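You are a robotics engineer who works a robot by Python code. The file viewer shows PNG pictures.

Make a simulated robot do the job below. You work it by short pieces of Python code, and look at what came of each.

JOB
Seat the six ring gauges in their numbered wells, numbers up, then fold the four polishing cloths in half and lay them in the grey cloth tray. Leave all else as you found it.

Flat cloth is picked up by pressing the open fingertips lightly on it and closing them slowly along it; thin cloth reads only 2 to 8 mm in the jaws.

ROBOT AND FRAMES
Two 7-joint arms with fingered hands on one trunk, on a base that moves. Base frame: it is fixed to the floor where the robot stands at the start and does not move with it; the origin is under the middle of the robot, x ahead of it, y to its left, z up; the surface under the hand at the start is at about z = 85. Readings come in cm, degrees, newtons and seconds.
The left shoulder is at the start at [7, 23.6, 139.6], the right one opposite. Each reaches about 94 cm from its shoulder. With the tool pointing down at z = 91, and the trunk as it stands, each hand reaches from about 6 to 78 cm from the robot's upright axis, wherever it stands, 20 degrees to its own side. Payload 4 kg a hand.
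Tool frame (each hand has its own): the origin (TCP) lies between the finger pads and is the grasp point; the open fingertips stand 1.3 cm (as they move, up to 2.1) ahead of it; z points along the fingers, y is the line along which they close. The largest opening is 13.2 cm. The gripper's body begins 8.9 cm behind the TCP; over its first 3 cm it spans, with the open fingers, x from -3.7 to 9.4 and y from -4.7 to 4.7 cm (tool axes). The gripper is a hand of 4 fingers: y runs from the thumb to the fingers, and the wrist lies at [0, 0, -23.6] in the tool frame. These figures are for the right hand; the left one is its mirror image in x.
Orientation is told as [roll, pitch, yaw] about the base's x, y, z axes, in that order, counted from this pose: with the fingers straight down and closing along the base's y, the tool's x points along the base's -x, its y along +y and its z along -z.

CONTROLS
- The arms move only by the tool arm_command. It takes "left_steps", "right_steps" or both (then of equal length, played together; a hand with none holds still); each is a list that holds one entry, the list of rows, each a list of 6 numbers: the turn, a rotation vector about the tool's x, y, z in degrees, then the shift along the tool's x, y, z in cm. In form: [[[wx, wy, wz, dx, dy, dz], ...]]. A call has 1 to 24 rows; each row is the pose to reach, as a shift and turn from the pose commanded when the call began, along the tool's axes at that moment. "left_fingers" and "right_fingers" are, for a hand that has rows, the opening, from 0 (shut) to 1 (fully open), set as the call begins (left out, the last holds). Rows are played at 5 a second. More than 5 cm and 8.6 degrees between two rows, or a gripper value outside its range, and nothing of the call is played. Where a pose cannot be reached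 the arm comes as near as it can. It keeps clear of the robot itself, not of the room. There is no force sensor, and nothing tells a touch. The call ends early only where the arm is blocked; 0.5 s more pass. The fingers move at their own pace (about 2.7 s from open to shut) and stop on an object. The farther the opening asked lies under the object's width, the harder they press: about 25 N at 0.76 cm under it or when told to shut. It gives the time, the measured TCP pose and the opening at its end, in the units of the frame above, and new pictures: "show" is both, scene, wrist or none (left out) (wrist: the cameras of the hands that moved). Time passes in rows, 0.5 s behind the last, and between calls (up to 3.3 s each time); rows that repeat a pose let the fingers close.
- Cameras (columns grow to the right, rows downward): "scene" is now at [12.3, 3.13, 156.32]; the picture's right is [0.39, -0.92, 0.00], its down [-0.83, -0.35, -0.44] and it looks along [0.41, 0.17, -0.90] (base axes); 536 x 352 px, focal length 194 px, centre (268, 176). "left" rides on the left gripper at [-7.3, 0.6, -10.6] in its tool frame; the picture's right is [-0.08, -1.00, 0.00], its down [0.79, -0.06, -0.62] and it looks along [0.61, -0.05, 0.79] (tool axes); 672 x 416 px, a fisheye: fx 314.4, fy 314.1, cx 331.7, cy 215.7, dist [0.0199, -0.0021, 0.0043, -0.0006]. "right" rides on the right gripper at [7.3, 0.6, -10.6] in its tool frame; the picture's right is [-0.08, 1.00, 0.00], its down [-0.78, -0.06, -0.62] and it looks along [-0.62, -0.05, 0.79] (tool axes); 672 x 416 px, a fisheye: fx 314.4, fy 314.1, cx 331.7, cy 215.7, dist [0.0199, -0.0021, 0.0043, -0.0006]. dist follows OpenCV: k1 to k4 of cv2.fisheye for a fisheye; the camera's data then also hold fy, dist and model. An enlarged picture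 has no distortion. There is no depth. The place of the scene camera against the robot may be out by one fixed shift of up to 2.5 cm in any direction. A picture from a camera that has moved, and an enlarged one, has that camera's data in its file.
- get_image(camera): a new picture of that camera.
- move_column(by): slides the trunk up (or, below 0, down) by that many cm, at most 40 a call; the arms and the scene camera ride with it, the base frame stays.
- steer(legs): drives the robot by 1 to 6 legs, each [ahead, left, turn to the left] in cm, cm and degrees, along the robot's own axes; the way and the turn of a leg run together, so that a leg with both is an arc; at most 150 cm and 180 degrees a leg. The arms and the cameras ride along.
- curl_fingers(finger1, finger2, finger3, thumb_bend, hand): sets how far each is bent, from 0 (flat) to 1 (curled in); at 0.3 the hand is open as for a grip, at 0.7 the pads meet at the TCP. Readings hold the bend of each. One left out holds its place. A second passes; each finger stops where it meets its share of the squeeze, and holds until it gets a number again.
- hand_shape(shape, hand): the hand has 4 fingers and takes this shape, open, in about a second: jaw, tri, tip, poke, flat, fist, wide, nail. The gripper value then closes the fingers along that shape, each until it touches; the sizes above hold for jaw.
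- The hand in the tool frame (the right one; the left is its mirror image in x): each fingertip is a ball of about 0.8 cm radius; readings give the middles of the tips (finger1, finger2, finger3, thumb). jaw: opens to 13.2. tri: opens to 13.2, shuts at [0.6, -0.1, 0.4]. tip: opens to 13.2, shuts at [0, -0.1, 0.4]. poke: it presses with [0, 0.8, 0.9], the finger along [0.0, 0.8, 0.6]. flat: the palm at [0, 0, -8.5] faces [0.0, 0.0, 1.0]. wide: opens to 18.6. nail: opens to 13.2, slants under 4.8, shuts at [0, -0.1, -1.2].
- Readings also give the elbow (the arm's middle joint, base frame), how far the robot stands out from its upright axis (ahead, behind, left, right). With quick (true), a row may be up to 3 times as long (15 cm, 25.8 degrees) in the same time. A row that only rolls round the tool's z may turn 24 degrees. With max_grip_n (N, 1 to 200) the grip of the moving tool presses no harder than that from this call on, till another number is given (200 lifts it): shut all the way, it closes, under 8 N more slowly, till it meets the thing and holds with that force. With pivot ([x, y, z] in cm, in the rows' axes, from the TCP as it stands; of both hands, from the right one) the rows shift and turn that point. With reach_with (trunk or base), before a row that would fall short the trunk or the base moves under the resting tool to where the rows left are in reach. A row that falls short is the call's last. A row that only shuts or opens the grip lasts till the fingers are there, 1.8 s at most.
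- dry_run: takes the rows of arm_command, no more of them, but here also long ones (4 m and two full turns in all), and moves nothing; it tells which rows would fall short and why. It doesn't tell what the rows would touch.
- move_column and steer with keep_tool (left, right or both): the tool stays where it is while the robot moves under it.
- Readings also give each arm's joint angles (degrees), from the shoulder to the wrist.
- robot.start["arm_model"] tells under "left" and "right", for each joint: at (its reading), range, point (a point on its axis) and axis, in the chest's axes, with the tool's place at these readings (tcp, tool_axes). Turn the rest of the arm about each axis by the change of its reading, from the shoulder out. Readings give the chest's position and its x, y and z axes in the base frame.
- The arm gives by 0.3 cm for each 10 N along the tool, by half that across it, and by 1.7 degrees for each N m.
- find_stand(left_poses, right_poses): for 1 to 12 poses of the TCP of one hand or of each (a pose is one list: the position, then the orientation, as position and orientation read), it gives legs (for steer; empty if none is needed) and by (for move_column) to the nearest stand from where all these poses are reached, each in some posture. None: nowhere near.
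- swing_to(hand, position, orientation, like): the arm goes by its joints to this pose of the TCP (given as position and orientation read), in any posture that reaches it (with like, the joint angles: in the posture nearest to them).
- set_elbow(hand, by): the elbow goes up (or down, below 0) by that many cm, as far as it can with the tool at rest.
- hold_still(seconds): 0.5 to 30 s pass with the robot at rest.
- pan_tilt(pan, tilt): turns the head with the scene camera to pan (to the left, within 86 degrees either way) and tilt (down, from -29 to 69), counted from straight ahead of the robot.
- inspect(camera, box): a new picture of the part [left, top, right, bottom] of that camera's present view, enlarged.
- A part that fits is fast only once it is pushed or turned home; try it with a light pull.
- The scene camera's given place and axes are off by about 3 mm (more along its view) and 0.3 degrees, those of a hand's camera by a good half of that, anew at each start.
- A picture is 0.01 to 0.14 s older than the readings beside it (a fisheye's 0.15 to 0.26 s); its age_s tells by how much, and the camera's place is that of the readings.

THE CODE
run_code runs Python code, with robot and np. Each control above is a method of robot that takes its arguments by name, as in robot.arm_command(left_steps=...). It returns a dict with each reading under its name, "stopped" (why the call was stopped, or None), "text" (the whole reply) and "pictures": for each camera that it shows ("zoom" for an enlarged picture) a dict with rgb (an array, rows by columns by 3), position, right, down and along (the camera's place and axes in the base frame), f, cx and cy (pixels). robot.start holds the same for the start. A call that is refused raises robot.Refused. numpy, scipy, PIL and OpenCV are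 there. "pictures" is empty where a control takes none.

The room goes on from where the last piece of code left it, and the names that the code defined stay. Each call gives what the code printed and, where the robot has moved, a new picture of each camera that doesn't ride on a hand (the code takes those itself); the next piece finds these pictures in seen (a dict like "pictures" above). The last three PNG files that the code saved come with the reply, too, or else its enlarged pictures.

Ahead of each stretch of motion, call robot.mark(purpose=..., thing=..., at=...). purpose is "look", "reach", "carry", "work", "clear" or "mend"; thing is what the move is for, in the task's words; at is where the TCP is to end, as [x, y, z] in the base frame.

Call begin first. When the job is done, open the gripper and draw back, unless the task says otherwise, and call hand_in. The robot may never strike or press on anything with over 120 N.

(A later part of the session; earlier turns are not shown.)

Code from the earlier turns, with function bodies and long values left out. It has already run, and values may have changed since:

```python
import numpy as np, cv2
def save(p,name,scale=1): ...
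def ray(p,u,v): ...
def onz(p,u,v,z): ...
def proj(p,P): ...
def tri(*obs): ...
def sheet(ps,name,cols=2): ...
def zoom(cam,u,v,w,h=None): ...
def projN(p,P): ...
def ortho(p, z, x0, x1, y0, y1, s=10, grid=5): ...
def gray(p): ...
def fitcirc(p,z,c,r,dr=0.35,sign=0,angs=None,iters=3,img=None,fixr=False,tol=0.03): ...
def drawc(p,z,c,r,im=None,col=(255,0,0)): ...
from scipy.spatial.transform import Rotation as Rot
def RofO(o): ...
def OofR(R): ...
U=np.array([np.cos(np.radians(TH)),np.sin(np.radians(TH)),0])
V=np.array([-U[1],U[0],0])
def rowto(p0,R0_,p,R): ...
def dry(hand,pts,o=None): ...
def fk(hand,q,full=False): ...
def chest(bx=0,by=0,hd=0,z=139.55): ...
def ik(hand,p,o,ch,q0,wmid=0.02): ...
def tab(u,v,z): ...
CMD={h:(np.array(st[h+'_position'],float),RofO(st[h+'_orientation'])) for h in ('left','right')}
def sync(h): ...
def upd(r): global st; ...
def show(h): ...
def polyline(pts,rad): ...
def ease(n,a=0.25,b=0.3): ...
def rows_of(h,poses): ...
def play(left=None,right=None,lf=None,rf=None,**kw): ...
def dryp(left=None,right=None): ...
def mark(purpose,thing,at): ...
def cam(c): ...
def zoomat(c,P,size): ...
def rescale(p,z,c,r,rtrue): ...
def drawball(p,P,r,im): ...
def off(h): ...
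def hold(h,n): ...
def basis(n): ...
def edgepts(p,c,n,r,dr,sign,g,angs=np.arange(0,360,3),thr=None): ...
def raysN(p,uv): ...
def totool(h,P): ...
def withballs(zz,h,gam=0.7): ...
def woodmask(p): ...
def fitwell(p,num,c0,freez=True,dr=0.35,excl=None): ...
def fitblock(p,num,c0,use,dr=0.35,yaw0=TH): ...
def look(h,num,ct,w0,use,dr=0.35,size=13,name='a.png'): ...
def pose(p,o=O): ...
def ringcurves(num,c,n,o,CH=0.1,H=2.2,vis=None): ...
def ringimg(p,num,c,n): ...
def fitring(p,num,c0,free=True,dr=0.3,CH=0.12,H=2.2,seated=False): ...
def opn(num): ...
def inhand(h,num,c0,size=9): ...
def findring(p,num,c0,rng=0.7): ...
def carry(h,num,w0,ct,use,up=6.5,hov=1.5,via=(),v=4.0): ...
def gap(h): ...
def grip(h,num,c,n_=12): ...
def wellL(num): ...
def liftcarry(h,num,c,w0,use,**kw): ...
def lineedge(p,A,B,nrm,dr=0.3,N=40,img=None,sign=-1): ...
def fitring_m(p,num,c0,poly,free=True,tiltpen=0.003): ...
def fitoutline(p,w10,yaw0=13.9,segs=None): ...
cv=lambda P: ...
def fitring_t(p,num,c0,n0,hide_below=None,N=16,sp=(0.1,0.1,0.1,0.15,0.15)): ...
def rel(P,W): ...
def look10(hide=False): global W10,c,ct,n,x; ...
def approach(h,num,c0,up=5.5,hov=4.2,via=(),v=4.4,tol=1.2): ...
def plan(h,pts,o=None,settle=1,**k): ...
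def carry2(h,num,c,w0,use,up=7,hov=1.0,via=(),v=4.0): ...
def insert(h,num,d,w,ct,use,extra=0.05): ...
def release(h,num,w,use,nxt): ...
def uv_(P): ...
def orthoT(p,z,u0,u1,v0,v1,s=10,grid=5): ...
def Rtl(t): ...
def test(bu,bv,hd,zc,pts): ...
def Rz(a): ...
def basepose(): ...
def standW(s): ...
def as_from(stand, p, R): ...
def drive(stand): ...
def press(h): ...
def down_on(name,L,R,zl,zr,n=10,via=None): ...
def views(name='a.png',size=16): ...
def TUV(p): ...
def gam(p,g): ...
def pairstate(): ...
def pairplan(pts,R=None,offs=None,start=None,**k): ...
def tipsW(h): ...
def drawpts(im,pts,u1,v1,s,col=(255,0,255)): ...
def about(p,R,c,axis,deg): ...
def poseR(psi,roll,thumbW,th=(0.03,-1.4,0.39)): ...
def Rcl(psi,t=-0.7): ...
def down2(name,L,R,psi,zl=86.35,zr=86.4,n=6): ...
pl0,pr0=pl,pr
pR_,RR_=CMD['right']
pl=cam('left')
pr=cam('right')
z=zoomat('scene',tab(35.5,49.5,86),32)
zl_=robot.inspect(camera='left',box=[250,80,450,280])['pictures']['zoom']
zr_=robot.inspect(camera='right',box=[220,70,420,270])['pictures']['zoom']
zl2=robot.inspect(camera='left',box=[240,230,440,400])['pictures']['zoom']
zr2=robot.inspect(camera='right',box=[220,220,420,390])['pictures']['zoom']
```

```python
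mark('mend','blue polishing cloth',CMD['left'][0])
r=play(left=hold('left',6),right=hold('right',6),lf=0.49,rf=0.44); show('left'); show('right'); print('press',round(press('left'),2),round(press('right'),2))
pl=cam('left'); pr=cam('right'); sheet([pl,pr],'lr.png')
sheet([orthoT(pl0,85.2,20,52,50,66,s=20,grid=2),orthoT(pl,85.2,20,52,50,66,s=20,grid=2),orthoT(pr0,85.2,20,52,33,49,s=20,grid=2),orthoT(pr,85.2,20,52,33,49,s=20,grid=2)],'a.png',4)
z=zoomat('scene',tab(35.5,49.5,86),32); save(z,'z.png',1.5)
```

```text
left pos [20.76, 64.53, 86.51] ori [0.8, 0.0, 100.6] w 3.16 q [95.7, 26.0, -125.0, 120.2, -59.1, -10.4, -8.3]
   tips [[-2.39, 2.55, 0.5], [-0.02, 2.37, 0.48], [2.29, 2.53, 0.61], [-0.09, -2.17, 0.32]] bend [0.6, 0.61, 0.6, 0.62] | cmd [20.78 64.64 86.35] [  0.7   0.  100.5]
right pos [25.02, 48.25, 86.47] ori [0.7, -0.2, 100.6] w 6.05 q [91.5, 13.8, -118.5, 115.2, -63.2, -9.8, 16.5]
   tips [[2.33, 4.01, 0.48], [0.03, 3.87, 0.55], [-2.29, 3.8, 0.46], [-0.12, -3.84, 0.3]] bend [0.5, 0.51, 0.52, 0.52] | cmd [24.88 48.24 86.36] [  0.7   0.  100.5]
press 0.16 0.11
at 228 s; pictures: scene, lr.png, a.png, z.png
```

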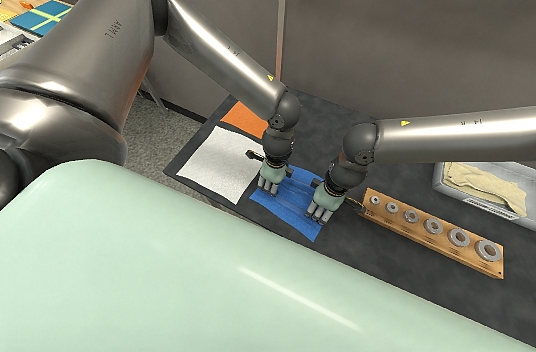

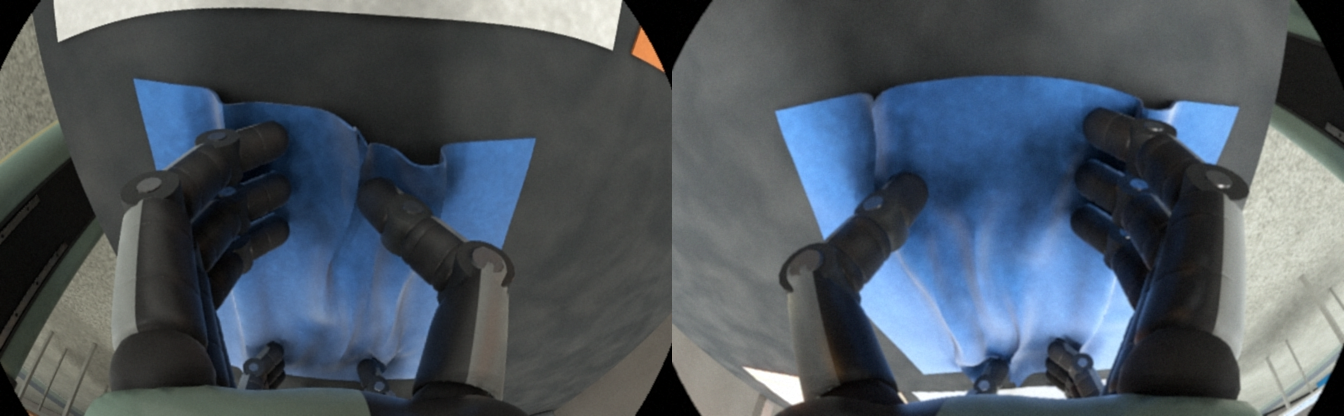

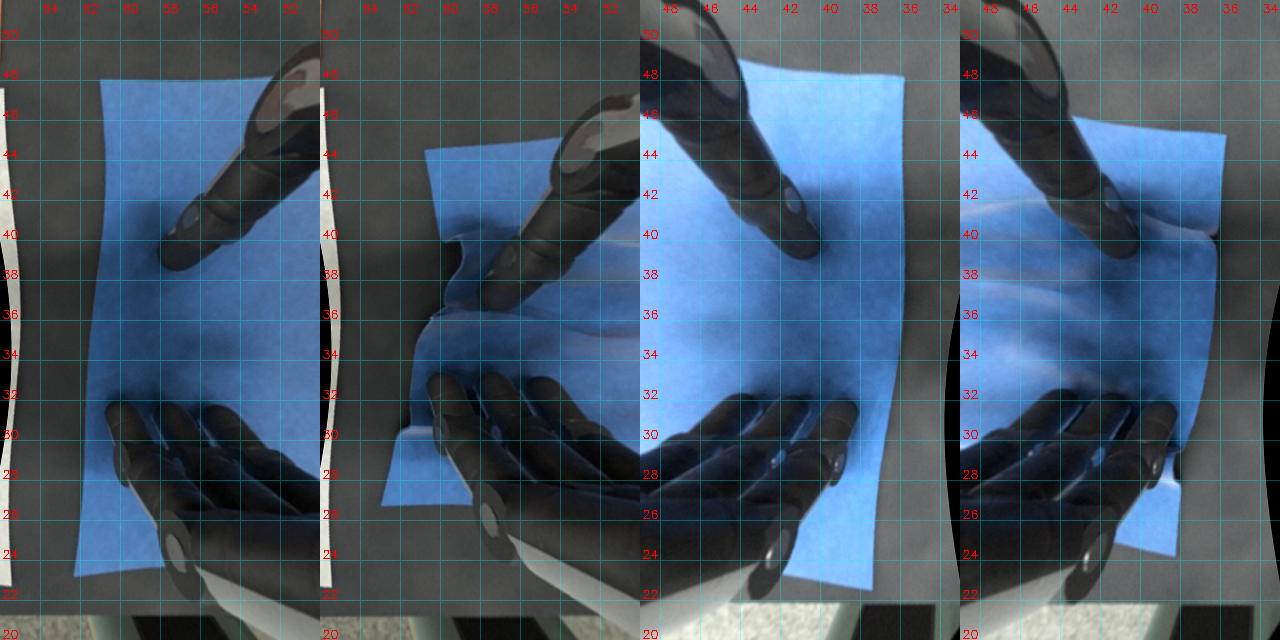

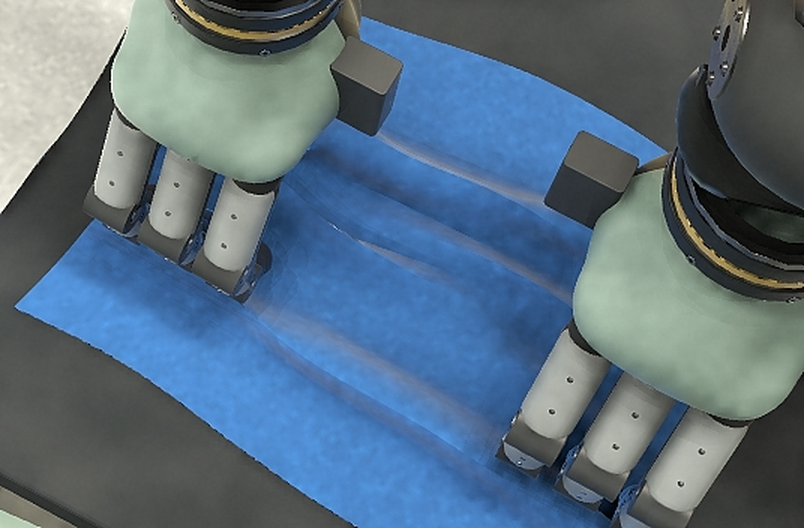

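```python
Rd=Rcl(-3,-10)
def tcp_for(tipW,R,tip): return tipW-R@np.array(tip)
thL=(0,-4.2,0.34); thR=(0,-3.9,0.38)
aL=tcp_for(tab(42.7,58.2,86.0),Rd,thL); aR=tcp_for(tab(43.9,40.6,86.03),Rd,thR)
bL=aL+7.1*U-0.3*V; bR=aR+6.2*U-0.1*V
mark('mend','blue polishing cloth',bL)
PL=plan('left',[CMD['left'][0]+[0,0,3],aL+[0,0,3],aL],OofR(Rd),n=8,rad=1.5,rot=(0.2,0.8),b=0.4)
PR=plan('right',[CMD['right'][0]+[0,0,3],aR+[0,0,3],aR],OofR(Rd),n=8,rad=1.5,rot=(0.2,0.8),b=0.4)
dryp(PL+[(bL,Rd)],PR+[(bR,Rd)])
r=play(left=PL,right=PR); show('left'); show('right'); print('press',round(press('left'),2),round(press('right'),2))
print([uv_(t) for t in tipsW('left')],[uv_(t) for t in tipsW('right')])
pl=cam('left'); pr=cam('right'); sheet([pl,pr],'lr.png')
```

```text
10 rows: every row is in reach
left fingertips at the last pose, as now bent (base frame): [[28.0, 68.9, 87.0], [28.6, 66.7, 87.0], [28.9, 64.4, 87.0], [33.0, 67.5, 86.4]]
right fingertips at the last pose, as now bent (base frame): [[31.9, 47.4, 87.3], [31.9, 49.7, 87.3], [31.5, 51.9, 87.3], [39.6, 51.1, 86.1]]
left pos [24.0, 65.78, 87.17] ori [9.7, 0.1, 100.6] w 6.37 q [95.8, 23.7, -123.5, 107.1, -61.3, 5.4, -17.2]
   tips [[-2.31, 3.94, 0.46], [0.06, 4.03, 0.5], [2.28, 4.08, 0.5], [-0.02, -4.23, 0.32]] bend [0.51, 0.51, 0.51, 0.5] | cmd [23.92 65.82 87.06] [ 10.    0.  100.5]
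right pos [29.71, 49.03, 87.22] ori [9.7, -0.2, 100.6] w 5.81 q [92.0, 15.9, -117.8, 101.9, -62.2, 6.0, 2.6]
   tips [[2.3, 3.77, 0.59], [-0.07, 3.65, 0.44], [-2.22, 3.77, 0.59], [-0.07, -3.95, 0.43]] bend [0.52, 0.52, 0.52, 0.53] | cmd [29.5  49.04 87.08] [ 10.    0.  100.5]
press 0.11 0.14
[array([34.9, 60.9, 87.4]), array([34.6, 58.5, 87.4]), array([34.5, 56.3, 87.4]), array([42.8, 58.2, 86.1])] [array([36.4, 38.6, 87.3]), array([36.7, 41. , 87.4]), array([36.6, 43.1, 87.3]), array([44.2, 40.6, 86.1])]
at 230 s; pictures: scene, lr.png
```

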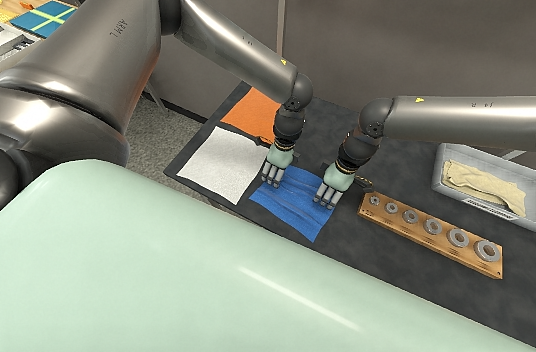

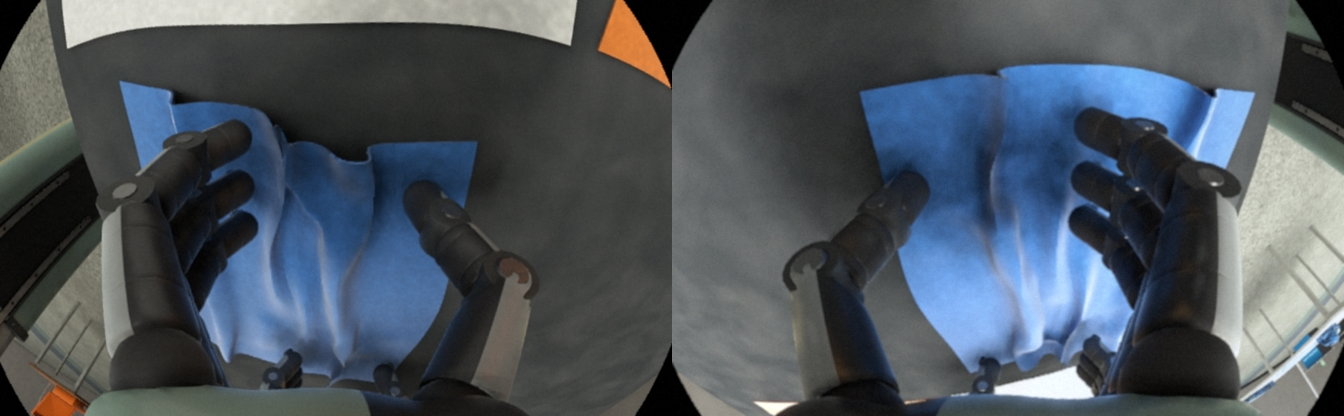

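```python
r=play(left=plan('left',[bL],n=8),right=plan('right',[bR],n=8)); print('press',round(press('left'),2),round(press('right'),2))
pl=cam('left'); pr=cam('right'); sheet([pl,pr],'lr.png')
sheet([orthoT(pl,85.2,22,56,44,66,s=20,grid=2),orthoT(pr,85.2,22,56,33,55,s=20,grid=2)],'a.png',2)
z=zoomat('scene',tab(38,49.5,86),32); save(z,'z.png',1.5)
```

```text
press 0.15 0.16
at 232 s; pictures: scene, lr.png, a.png, z.png
```

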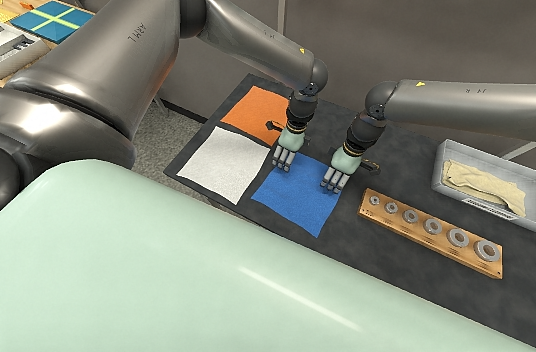

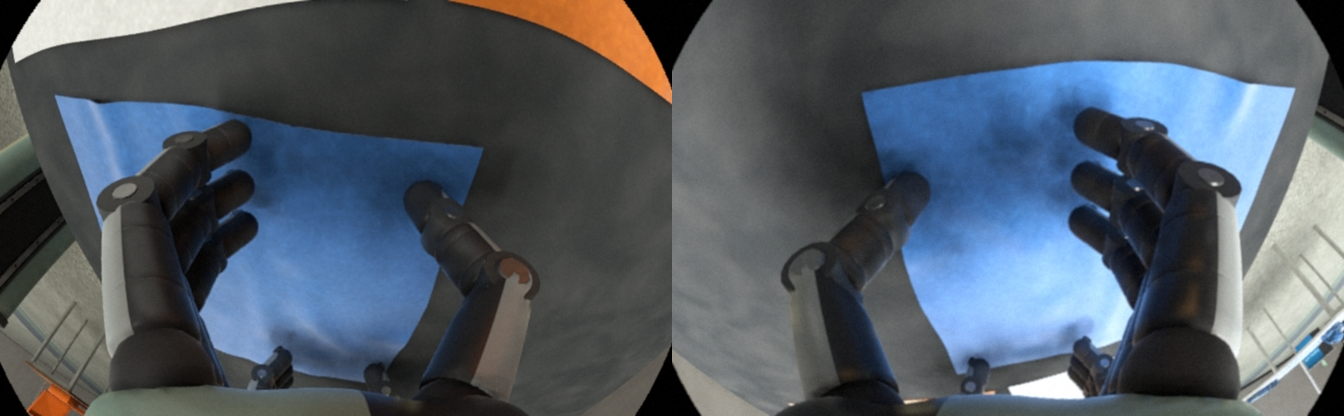

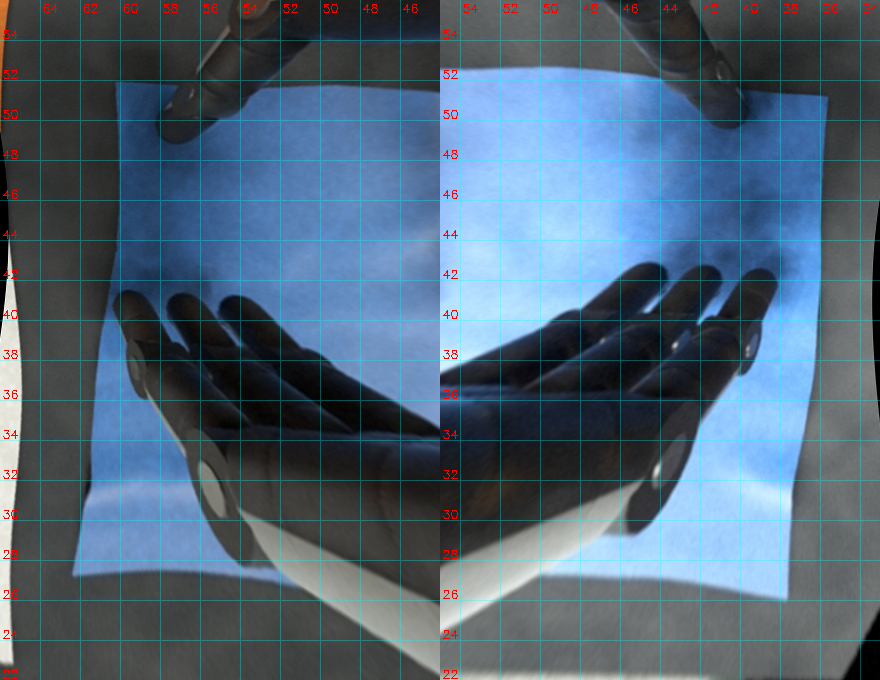

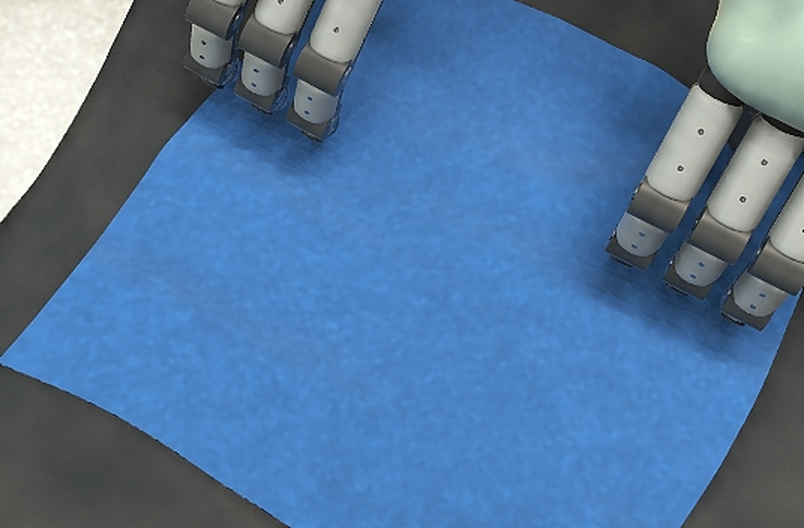

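```python
W1=0.26
tl=tab(39.2-0.1,57.7,86.35); tr=tab(38.75-0.1,40.8,86.37); o=OofR(Rcl(-4.5))
mark('reach','blue polishing cloth',tl)
PL=plan('left',[CMD['left'][0]+[0,0,2.5],tl+[0,0,3.0],tl],o,n=8,rad=1.5,a=0.1,b=0.45,rot=(0.15,0.7))
PR=plan('right',[CMD['right'][0]+[0,0,2.5],tr+[0,0,3.0],tr],o,n=8,rad=1.5,a=0.1,b=0.45,rot=(0.15,0.7))
r=play(left=PL,right=PR,lf=W1,rf=W1); show('left'); show('right'); print('press',round(press('left'),2),round(press('right'),2))
pl=cam('left'); pr=cam('right'); sheet([pl,pr],'lr.png'); pl0,pr0=pl,pr
sheet([orthoT(pl,85.2,24,56,50,66,s=20,grid=2),orthoT(pr,85.2,24,56,33,49,s=20,grid=2)],'a.png',2)
```

```text
left pos [24.56, 65.15, 86.53] ori [0.6, -0.2, 98.9] w 3.4 q [95.5, 24.3, -124.2, 113.0, -58.8, -6.9, -14.5]
   tips [[-2.34, 2.45, 0.51], [-0.05, 2.44, 0.52], [2.3, 2.46, 0.43], [-0.05, -2.74, 0.37]] bend [0.6, 0.6, 0.6, 0.6] | cmd [24.55 65.23 86.35] [ 0.7  0.  99. ]
right pos [28.22, 48.7, 86.57] ori [0.5, -0.3, 98.9] w 3.38 q [91.9, 15.0, -118.9, 110.5, -62.1, -7.6, 12.6]
   tips [[2.34, 2.51, 0.4], [0.06, 2.4, 0.48], [-2.29, 2.47, 0.5], [-0.04, -2.68, 0.38]] bend [0.6, 0.6, 0.6, 0.6] | cmd [28.06 48.7  86.37] [ 0.7  0.  99. ]
press 0.18 0.2
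at 234 s; pictures: scene, lr.png, a.png
```

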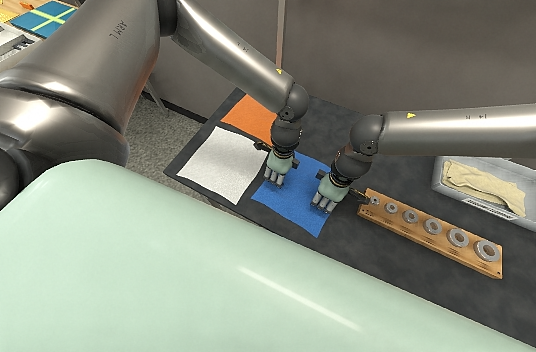

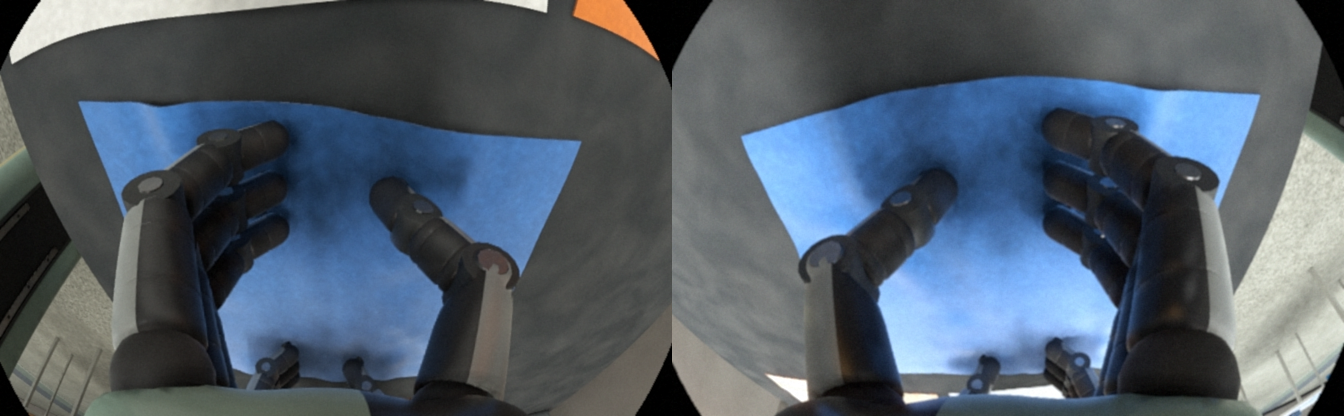

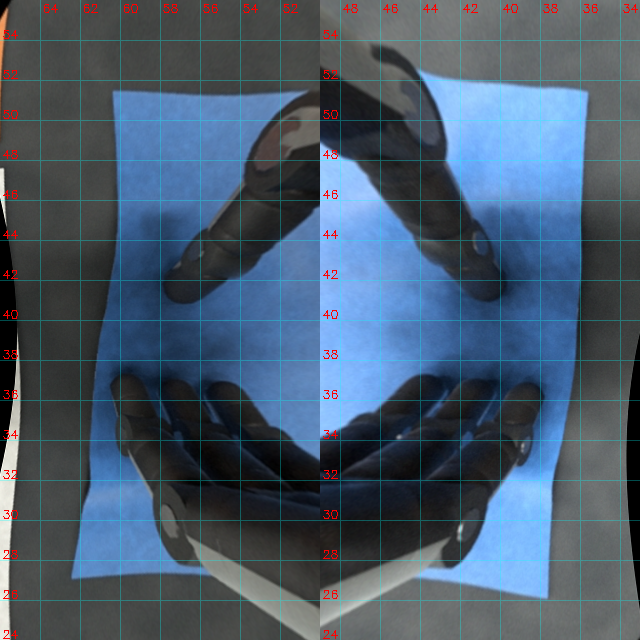

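```python
mark('work','blue polishing cloth',CMD['left'][0])
r=play(left=hold('left',3),right=hold('right',3),lf=0.07,rf=0.07); show('left'); show('right'); print('press',round(press('left'),2),round(press('right'),2),gap('left'),gap('right'))
def pinchpics(u0,u1,vl,vr):
    global pl,pr
    pl=cam('left'); pr=cam('right')
    zl_=robot.inspect(camera='left',box=[230,70,450,290])['pictures']['zoom']; zr_=robot.inspect(camera='right',box=[220,70,440,290])['pictures']['zoom']
    sheet([gam(zl_,0.6),gam(zr_,0.6)],'b.png'); sheet([pl,pr],'lr.png')
    sheet([orthoT(pl0,85.2,u0,u1,vl-8,vl+8,s=20,grid=2),orthoT(pl,85.2,u0,u1,vl-8,vl+8,s=20,grid=2),orthoT(pr0,85.2,u0,u1,vr-8,vr+8,s=20,grid=2),orthoT(pr,85.2,u0,u1,vr-8,vr+8,s=20,grid=2)],'a.png',4)
pinchpics(24,56,58,41)
```

```text
left pos [24.61, 65.14, 86.48] ori [0.6, -0.2, 98.9] w 0.89 q [95.4, 24.3, -124.2, 112.9, -58.8, -6.9, -14.5]
   tips [[-2.27, 0.37, 0.06], [0.01, 1.29, 0.45], [2.26, 0.52, 0.12], [0.06, -0.1, -0.36]] bend [0.73, 0.67, 0.72, 0.71] | cmd [24.55 65.23 86.35] [ 0.7  0.  99. ]
right pos [28.12, 48.68, 86.4] ori [0.8, -0.2, 98.9] w 0.84 q [91.7, 14.9, -118.9, 110.4, -62.1, -7.4, 12.5]
   tips [[2.3, 0.3, 0.12], [0.03, 1.14, 0.36], [-2.27, 0.37, 0.13], [-0.02, 0.32, -0.63]] bend [0.73, 0.69, 0.73, 0.74] | cmd [28.06 48.7  86.37] [ 0.7  0.  99. ]
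press 0.13 0.03 1.3900000000000001 0.8199999999999998
at 236 s; pictures: scene, b.png, lr.png, a.png
```

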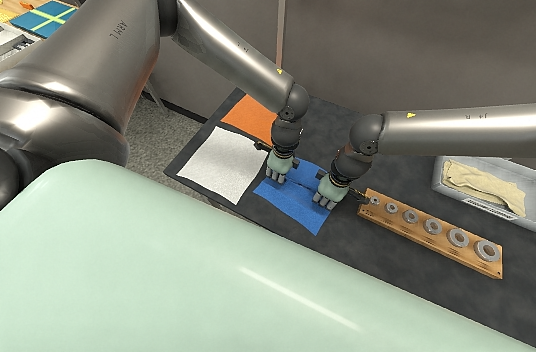

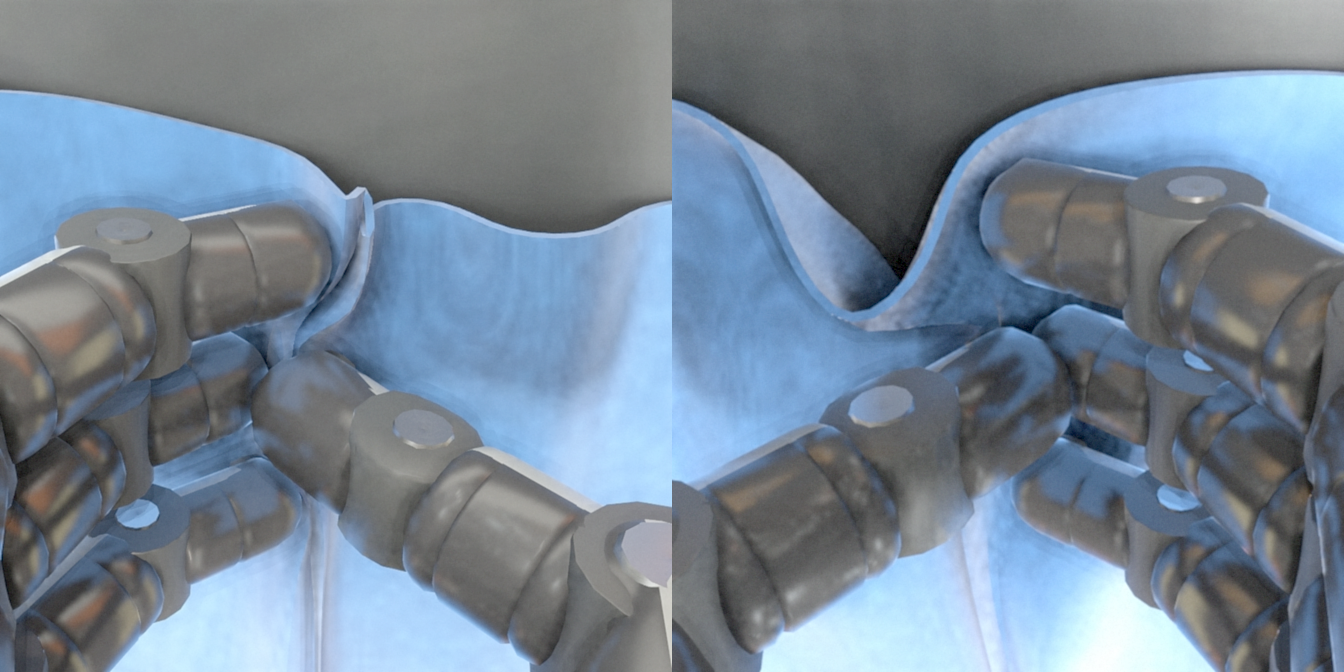

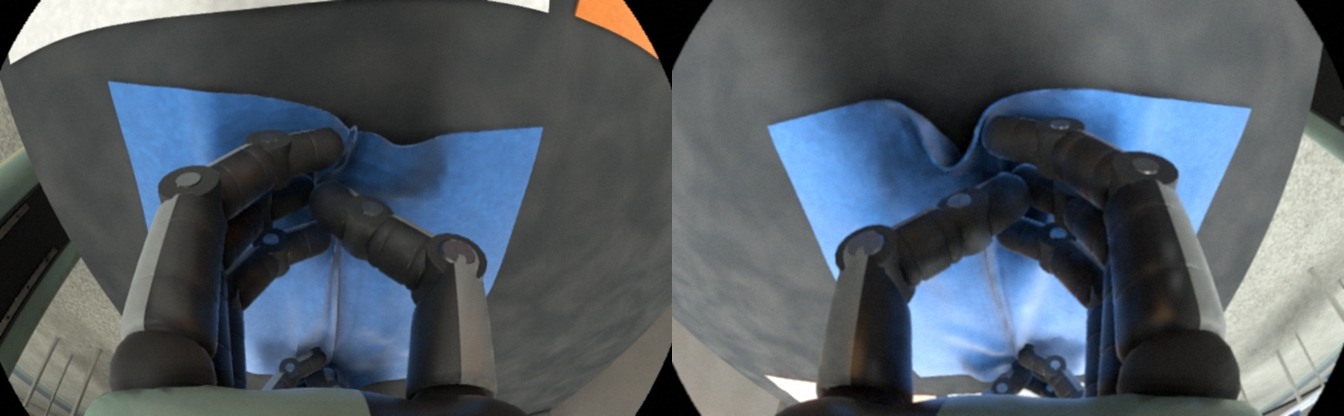

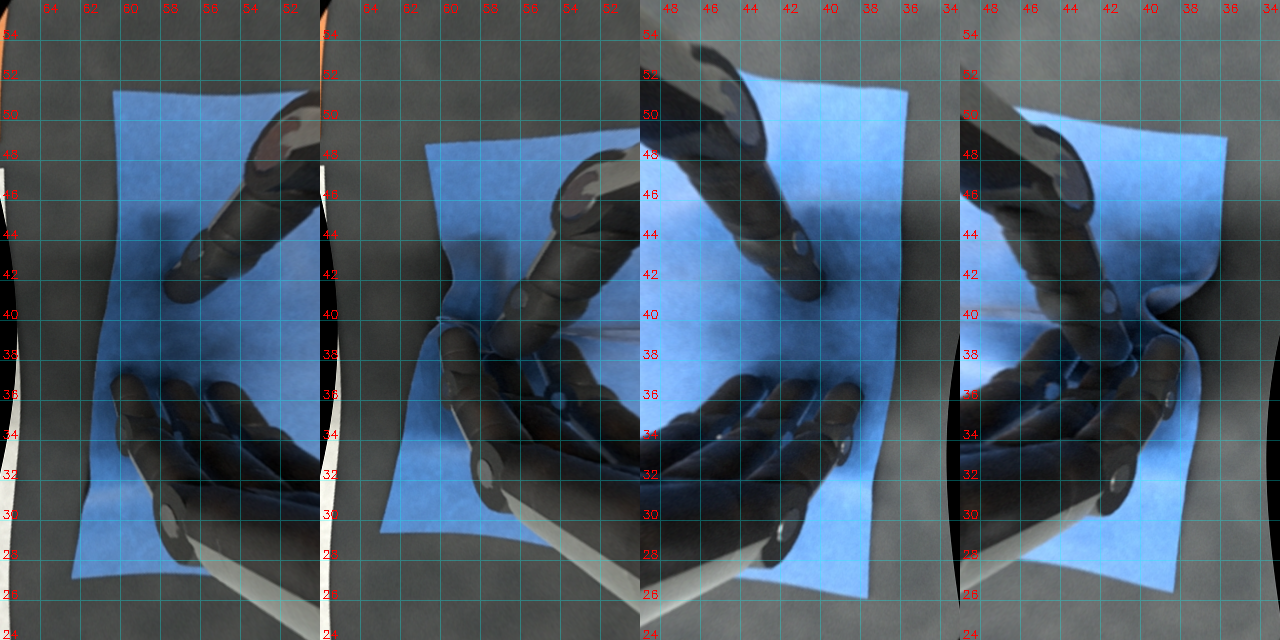

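```python
mark('mend','blue polishing cloth',CMD['left'][0]+[0,0,3.5])
Rd=Rcl(-4.5,-10)
PL=plan('left',[CMD['left'][0]+[0,0,2],CMD['left'][0]+[0,0,3.5]+2*U],OofR(Rd),n=4,rad=1,a=0.4,rot=(0.3,1),settle=0)
PR=plan('right',[CMD['right'][0]+[0,0,2],CMD['right'][0]+[0,0,3.5]+2*U],OofR(Rd),n=4,rad=1,a=0.4,rot=(0.3,1),settle=0)
r=play(left=PL,right=PR,lf=0.12,rf=0.12); show('left'); show('right')
try:
    r=upd(robot.curl_fingers(thumb_bend=0.44,hand='both')); BOTH=True
except robot.Refused as e:
    print('refused',e); BOTH=False
    r=upd(robot.curl_fingers(thumb_bend=0.44,hand='left')); r=upd(robot.curl_fingers(thumb_bend=0.44,hand='right'))
show('left'); show('right')
pl=cam('left'); pr=cam('right'); sheet([pl,pr],'lr.png')
sheet([orthoT(pl,85.2,22,56,44,66,s=20,grid=2),orthoT(pr,85.2,22,56,33,55,s=20,grid=2)],'a.png',2)
```

```text
left pos [26.5, 65.58, 89.8] ori [10.0, -0.1, 98.9] w 1.51 q [98.2, 21.8, -121.6, 103.7, -64.1, 10.2, -19.9]
   tips [[-2.28, 1.62, 0.47], [0.1, 1.53, 0.55], [2.29, 1.6, 0.51], [-0.02, -1.72, 0.28]] bend [0.65, 0.65, 0.65, 0.65] | cmd [26.49 65.7  89.85] [10.  0. 99.]
right pos [30.07, 49.12, 89.84] ori [9.9, -0.2, 99.0] w 1.65 q [94.4, 17.1, -115.6, 103.5, -64.4, 8.3, 4.8]
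   tips [[2.24, 1.6, 0.53], [0.0, 1.68, 0.43], [-2.32, 1.47, 0.43], [0.05, -1.74, 0.34]] bend [0.65, 0.65, 0.66, 0.65] | cmd [30.   49.16 89.87] [10.  0. 99.]
refused name a hand and at least one of finger1, finger2, finger3, thumb_bend, and nothing else
left pos [26.51, 65.58, 89.79] ori [10.0, -0.1, 98.9] w 5.67 q [98.2, 21.8, -121.6, 103.7, -64.1, 10.2, -19.9]
   tips [[-2.28, 1.62, 0.47], [0.1, 1.53, 0.55], [2.29, 1.6, 0.51], [-0.03, -5.21, 0.43]] bend [0.65, 0.65, 0.65, 0.45] | cmd [26.49 65.7  89.85] [10.  0. 99.]
right pos [30.07, 49.12, 89.83] ori [9.9, -0.2, 98.9] w 5.59 q [94.4, 17.1, -115.6, 103.5, -64.3, 8.3, 4.7]
   tips [[2.24, 1.6, 0.53], [0.0, 1.68, 0.43], [-2.32, 1.47, 0.43], [-0.06, -5.13, 0.43]] bend [0.65, 0.65, 0.66, 0.46] | cmd [30.   49.16 89.87] [10.  0. 99.]
at 240 s; pictures: scene, lr.png, a.png
```

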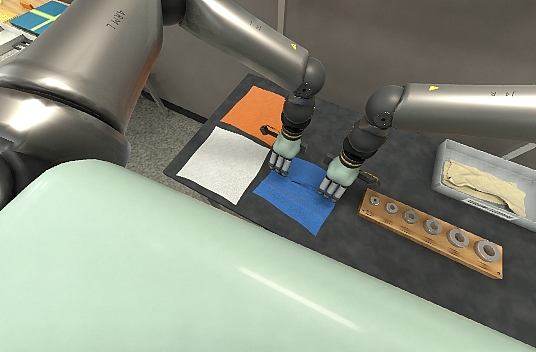

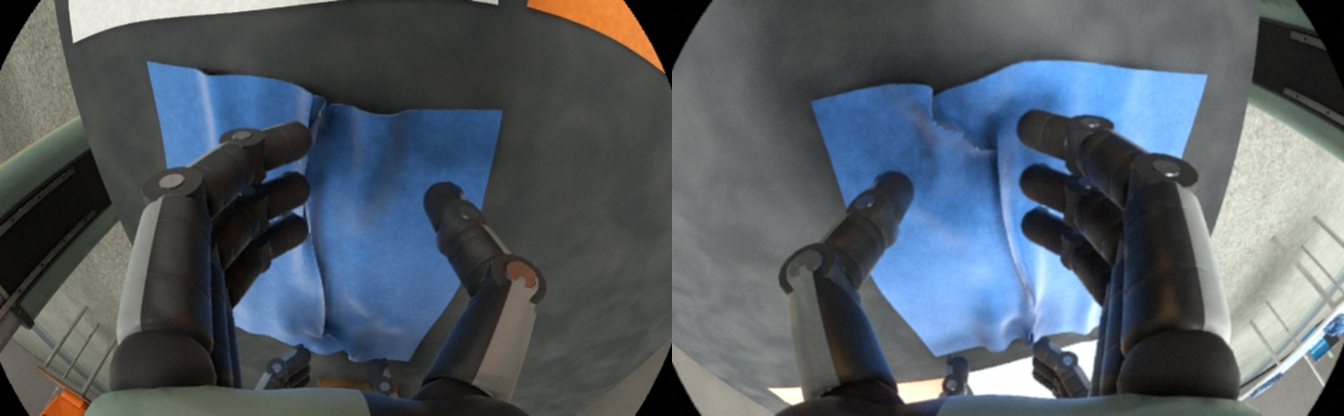

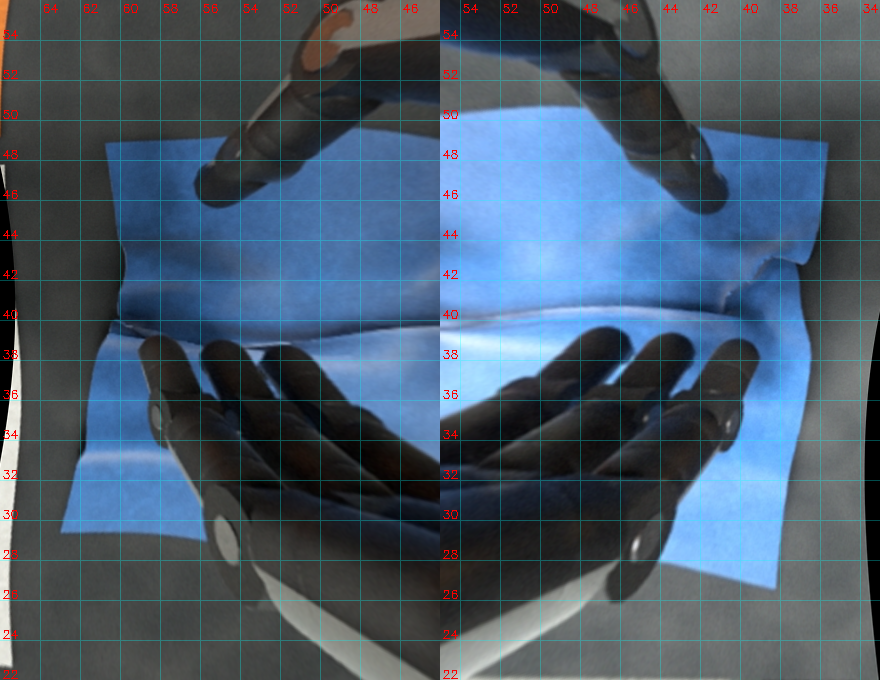

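```python
aL=tcp_for(tab(47.3,57.9,86.0),Rd,(0,-5.25,0.4)); aR=tcp_for(tab(47.6,40.6,86.0),Rd,(0,-5.25,0.4))
bL=aL+5.6*U-0.3*V; bR=aR+5.2*U-0.3*V
mark('mend','blue polishing cloth',bL)
PL=plan('left',[aL+[0,0,1.5],aL],n=4,rad=1,b=0.5,settle=0); PR=plan('right',[aR+[0,0,1.5],aR],n=4,rad=1,b=0.5,settle=0)
PL+=[PL[-1]]+plan('left',[bL],n=7,start=PL[-1]); PR+=[PR[-1]]+plan('right',[bR],n=7,start=PR[-1])
r=play(left=PL,right=PR); show('left'); show('right'); print('press',round(press('left'),2),round(press('right'),2))
print([uv_(t) for t in tipsW('left')],[uv_(t) for t in tipsW('right')])
pl=cam('left'); pr=cam('right'); sheet([pl,pr],'lr.png')
sheet([orthoT(pl,85.2,24,58,44,66,s=20,grid=2),orthoT(pr,85.2,24,58,33,55,s=20,grid=2)],'a.png',2)
```

```text
left pos [32.94, 67.44, 87.32] ori [9.8, -0.1, 98.8] w 5.75 q [95.3, 15.5, -124.6, 85.7, -62.2, 15.8, -29.8]
   tips [[-2.28, 1.62, 0.47], [0.1, 1.53, 0.55], [2.29, 1.6, 0.51], [-0.02, -5.3, 0.38]] bend [0.65, 0.65, 0.65, 0.45] | cmd [32.95 67.56 87.31] [10.  0. 99.]
right pos [36.98, 50.72, 87.41] ori [9.7, -0.1, 99.0] w 5.32 q [92.9, 12.7, -119.8, 86.3, -62.0, 14.2, -6.6]
   tips [[2.24, 1.6, 0.53], [0.0, 1.68, 0.43], [-2.34, 1.67, 0.55], [-0.06, -4.79, 0.41]] bend [0.65, 0.65, 0.66, 0.46] | cmd [36.9  50.71 87.31] [10.  0. 99.]
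press 0.01 0.1
[array([46.3, 60.3, 87.1]), array([46.2, 57.9, 87. ]), array([45.9, 55.7, 87.1]), array([52.9, 57.5, 86. ])] [array([46. , 38.6, 87.2]), array([46.1, 40.8, 87.3]), array([46.2, 43.2, 87.2]), array([52.4, 40.4, 86.2])]
at 244 s; pictures: scene, lr.png, a.png
```

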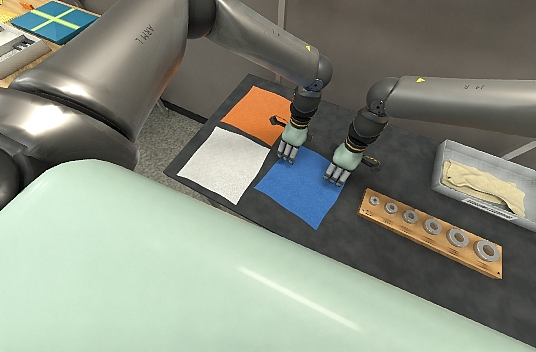

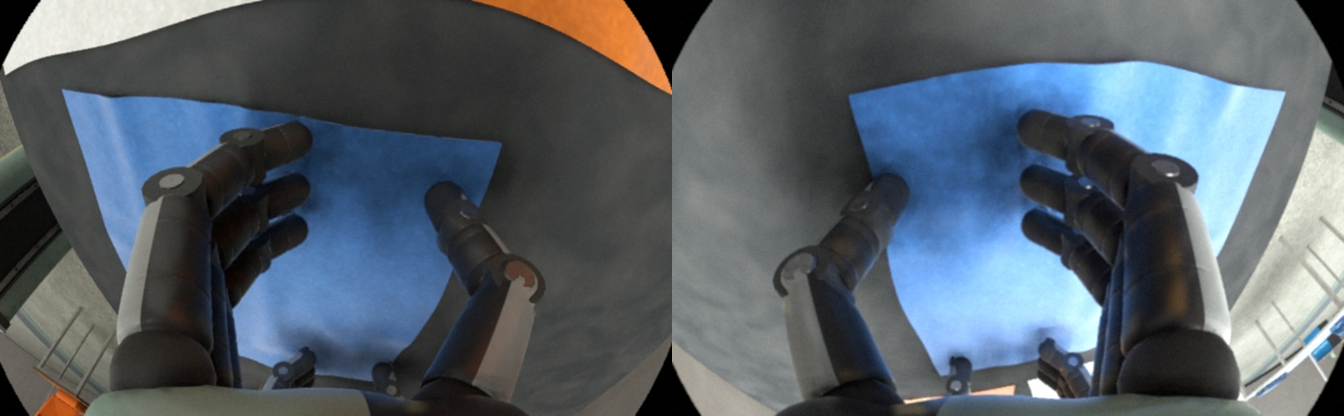

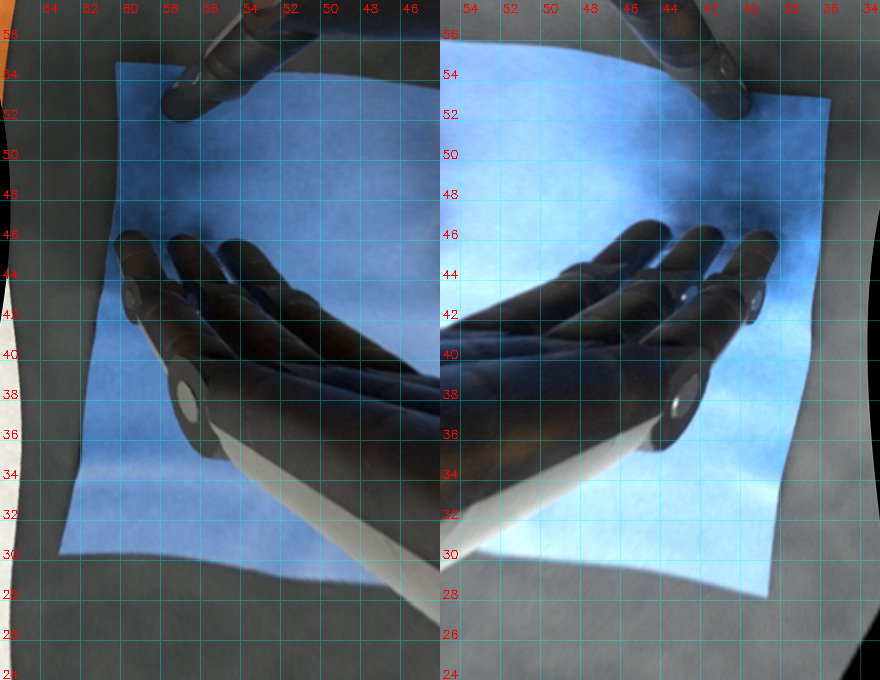

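```python
def sweep_pose(u,v,psi,zth,tilt=-1.3,mid=2.1):
    R=Rcl(psi,tilt); d=-R[:,1]; d=np.array([d[0],d[1],0]); d/=np.linalg.norm(d)
    p=tab(u,v,0)-mid*d; p[2]=zth-(R@np.array([0,-5.27,0.4]))[2]
    return p,R
tl,Rl=sweep_pose(42.1,57.7,-6.5,85.88); tr,Rr=sweep_pose(40.85,41.0,-6.5,85.93)
print(uv_(tl),uv_(tr))
mark('reach','blue polishing cloth',tl)
PL=plan('left',[CMD['left'][0]+[0,0,2.2],tl+[0,0,2.8],tl],OofR(Rl),n=8,rad=1.5,a=0.15,b=0.45,rot=(0.15,0.7))
PR=plan('right',[CMD['right'][0]+[0,0,2.2],tr+[0,0,2.8],tr],OofR(Rr),n=8,rad=1.5,a=0.15,b=0.45,rot=(0.15,0.7))
r=play(left=PL,right=PR); show('left'); show('right'); print('press',round(press('left'),2),round(press('right'),2))
print([np.round(uv_(t),1) for t in tipsW('left')],[np.round(uv_(t),1) for t in tipsW('right')])
print([round(t[2],2) for t in tipsW('left')],[round(t[2],2) for t in tipsW('right')])
pl=cam('left'); pr=cam('right'); sheet([pl,pr],'lr.png'); pl0,pr0=pl,pr
sheet([orthoT(pl,85.2,26,58,50,66,s=20,grid=2),orthoT(pr,85.2,26,58,33,49,s=20,grid=2)],'a.png',2)
```

```text
[40.  57.9 86.4] [38.8 41.2 86.4]
left pos [25.45, 65.56, 86.51] ori [1.2, -0.1, 97.0] w 5.75 q [95.7, 23.9, -124.7, 110.7, -58.2, -4.9, -18.0]
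   tips [[-2.28, 1.62, 0.47], [-0.01, 1.53, 0.48], [2.29, 1.6, 0.51], [-0.02, -5.3, 0.38]] bend [0.65, 0.66, 0.65, 0.45] | cmd [25.38 65.68 86.4 ] [ 1.3  0.  97. ]
right pos [28.15, 49.11, 86.54] ori [1.4, -0.3, 97.1] w 5.72 q [91.7, 14.5, -118.8, 109.4, -61.9, -6.3, 13.8]
   tips [[2.24, 1.6, 0.53], [0.0, 1.68, 0.43], [-2.34, 1.67, 0.55], [0.0, -5.33, 0.45]] bend [0.65, 0.65, 0.66, 0.45] | cmd [28.07 49.15 86.45] [ 1.3  0.  97. ]
press 0.11 0.09
[array([38.7, 60.3, 86.1]), array([38.5, 58. , 86.1]), array([38.2, 55.7, 86. ]), array([45.3, 57.2, 86. ])] [array([37. , 39.1, 86. ]), array([37.2, 41.4, 86.2]), array([37.4, 43.7, 86. ]), array([44.1, 40.6, 86. ])]
[np.float64(86.08), np.float64(86.06), np.float64(86.03), np.float64(86.02)] [np.float64(86.04), np.float64(86.15), np.float64(86.04), np.float64(85.96)]
at 246 s; pictures: scene, lr.png, a.png
```

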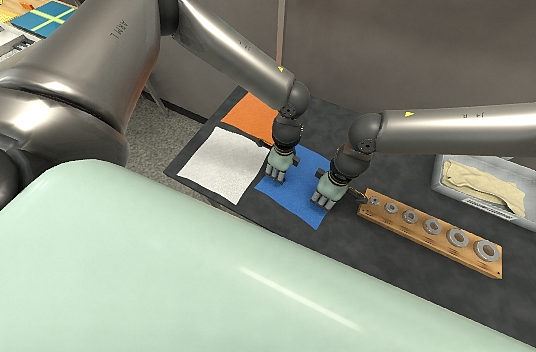

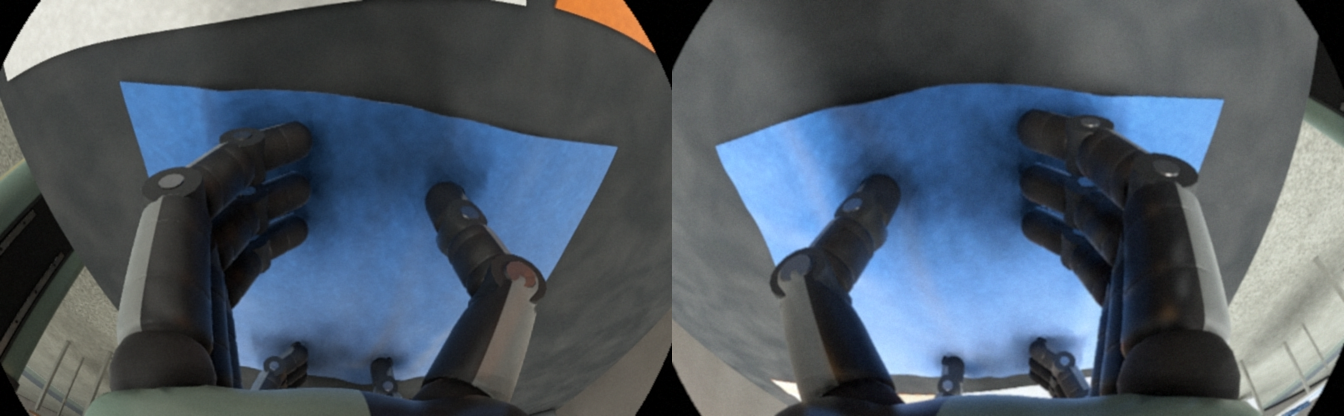

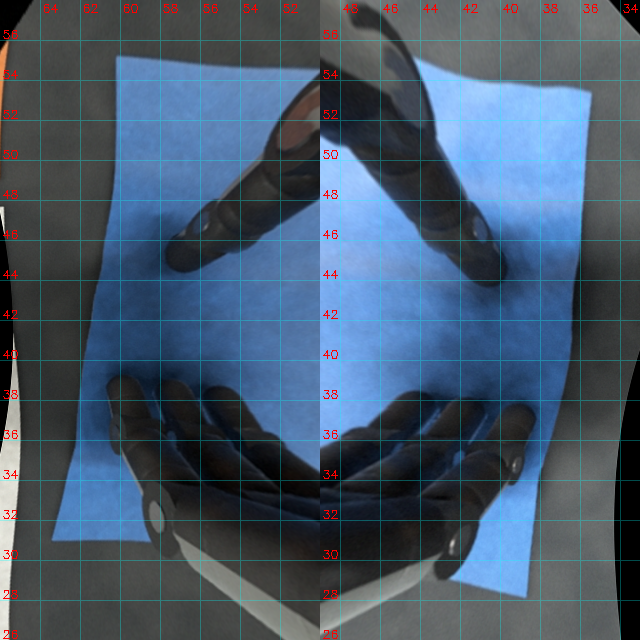

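```python
mark('work','blue polishing cloth',CMD['left'][0])
r=play(left=[(CMD['left'][0]-[0,0,0.1],CMD['left'][1])],right=[(CMD['right'][0]-[0,0,0.12],CMD['right'][1])]); print('press',round(press('left'),2),round(press('right'),2))
r=upd(robot.curl_fingers(finger1=0.69,finger2=0.69,finger3=0.69,thumb_bend=0.68,hand='left')); show('left'); print('press',round(press('left'),2),gap('left'))
pinchpics(26,58,58,41)
```

```text
press 0.2 0.18
left pos [25.97, 65.55, 86.73] ori [0.0, 0.0, 97.1] w 2.46 q [96.0, 24.2, -124.5, 111.1, -57.9, -6.0, -17.9]
   tips [[-2.25, 1.01, 0.43], [-0.09, 0.87, 0.46], [2.41, 0.97, 0.46], [-0.01, -2.28, 0.64]] bend [0.69, 0.69, 0.69, 0.65] | cmd [25.38 65.68 86.3 ] [ 1.3  0.  97. ]
press 0.43 3.15
at 247 s; pictures: scene, b.png, lr.png, a.png
```

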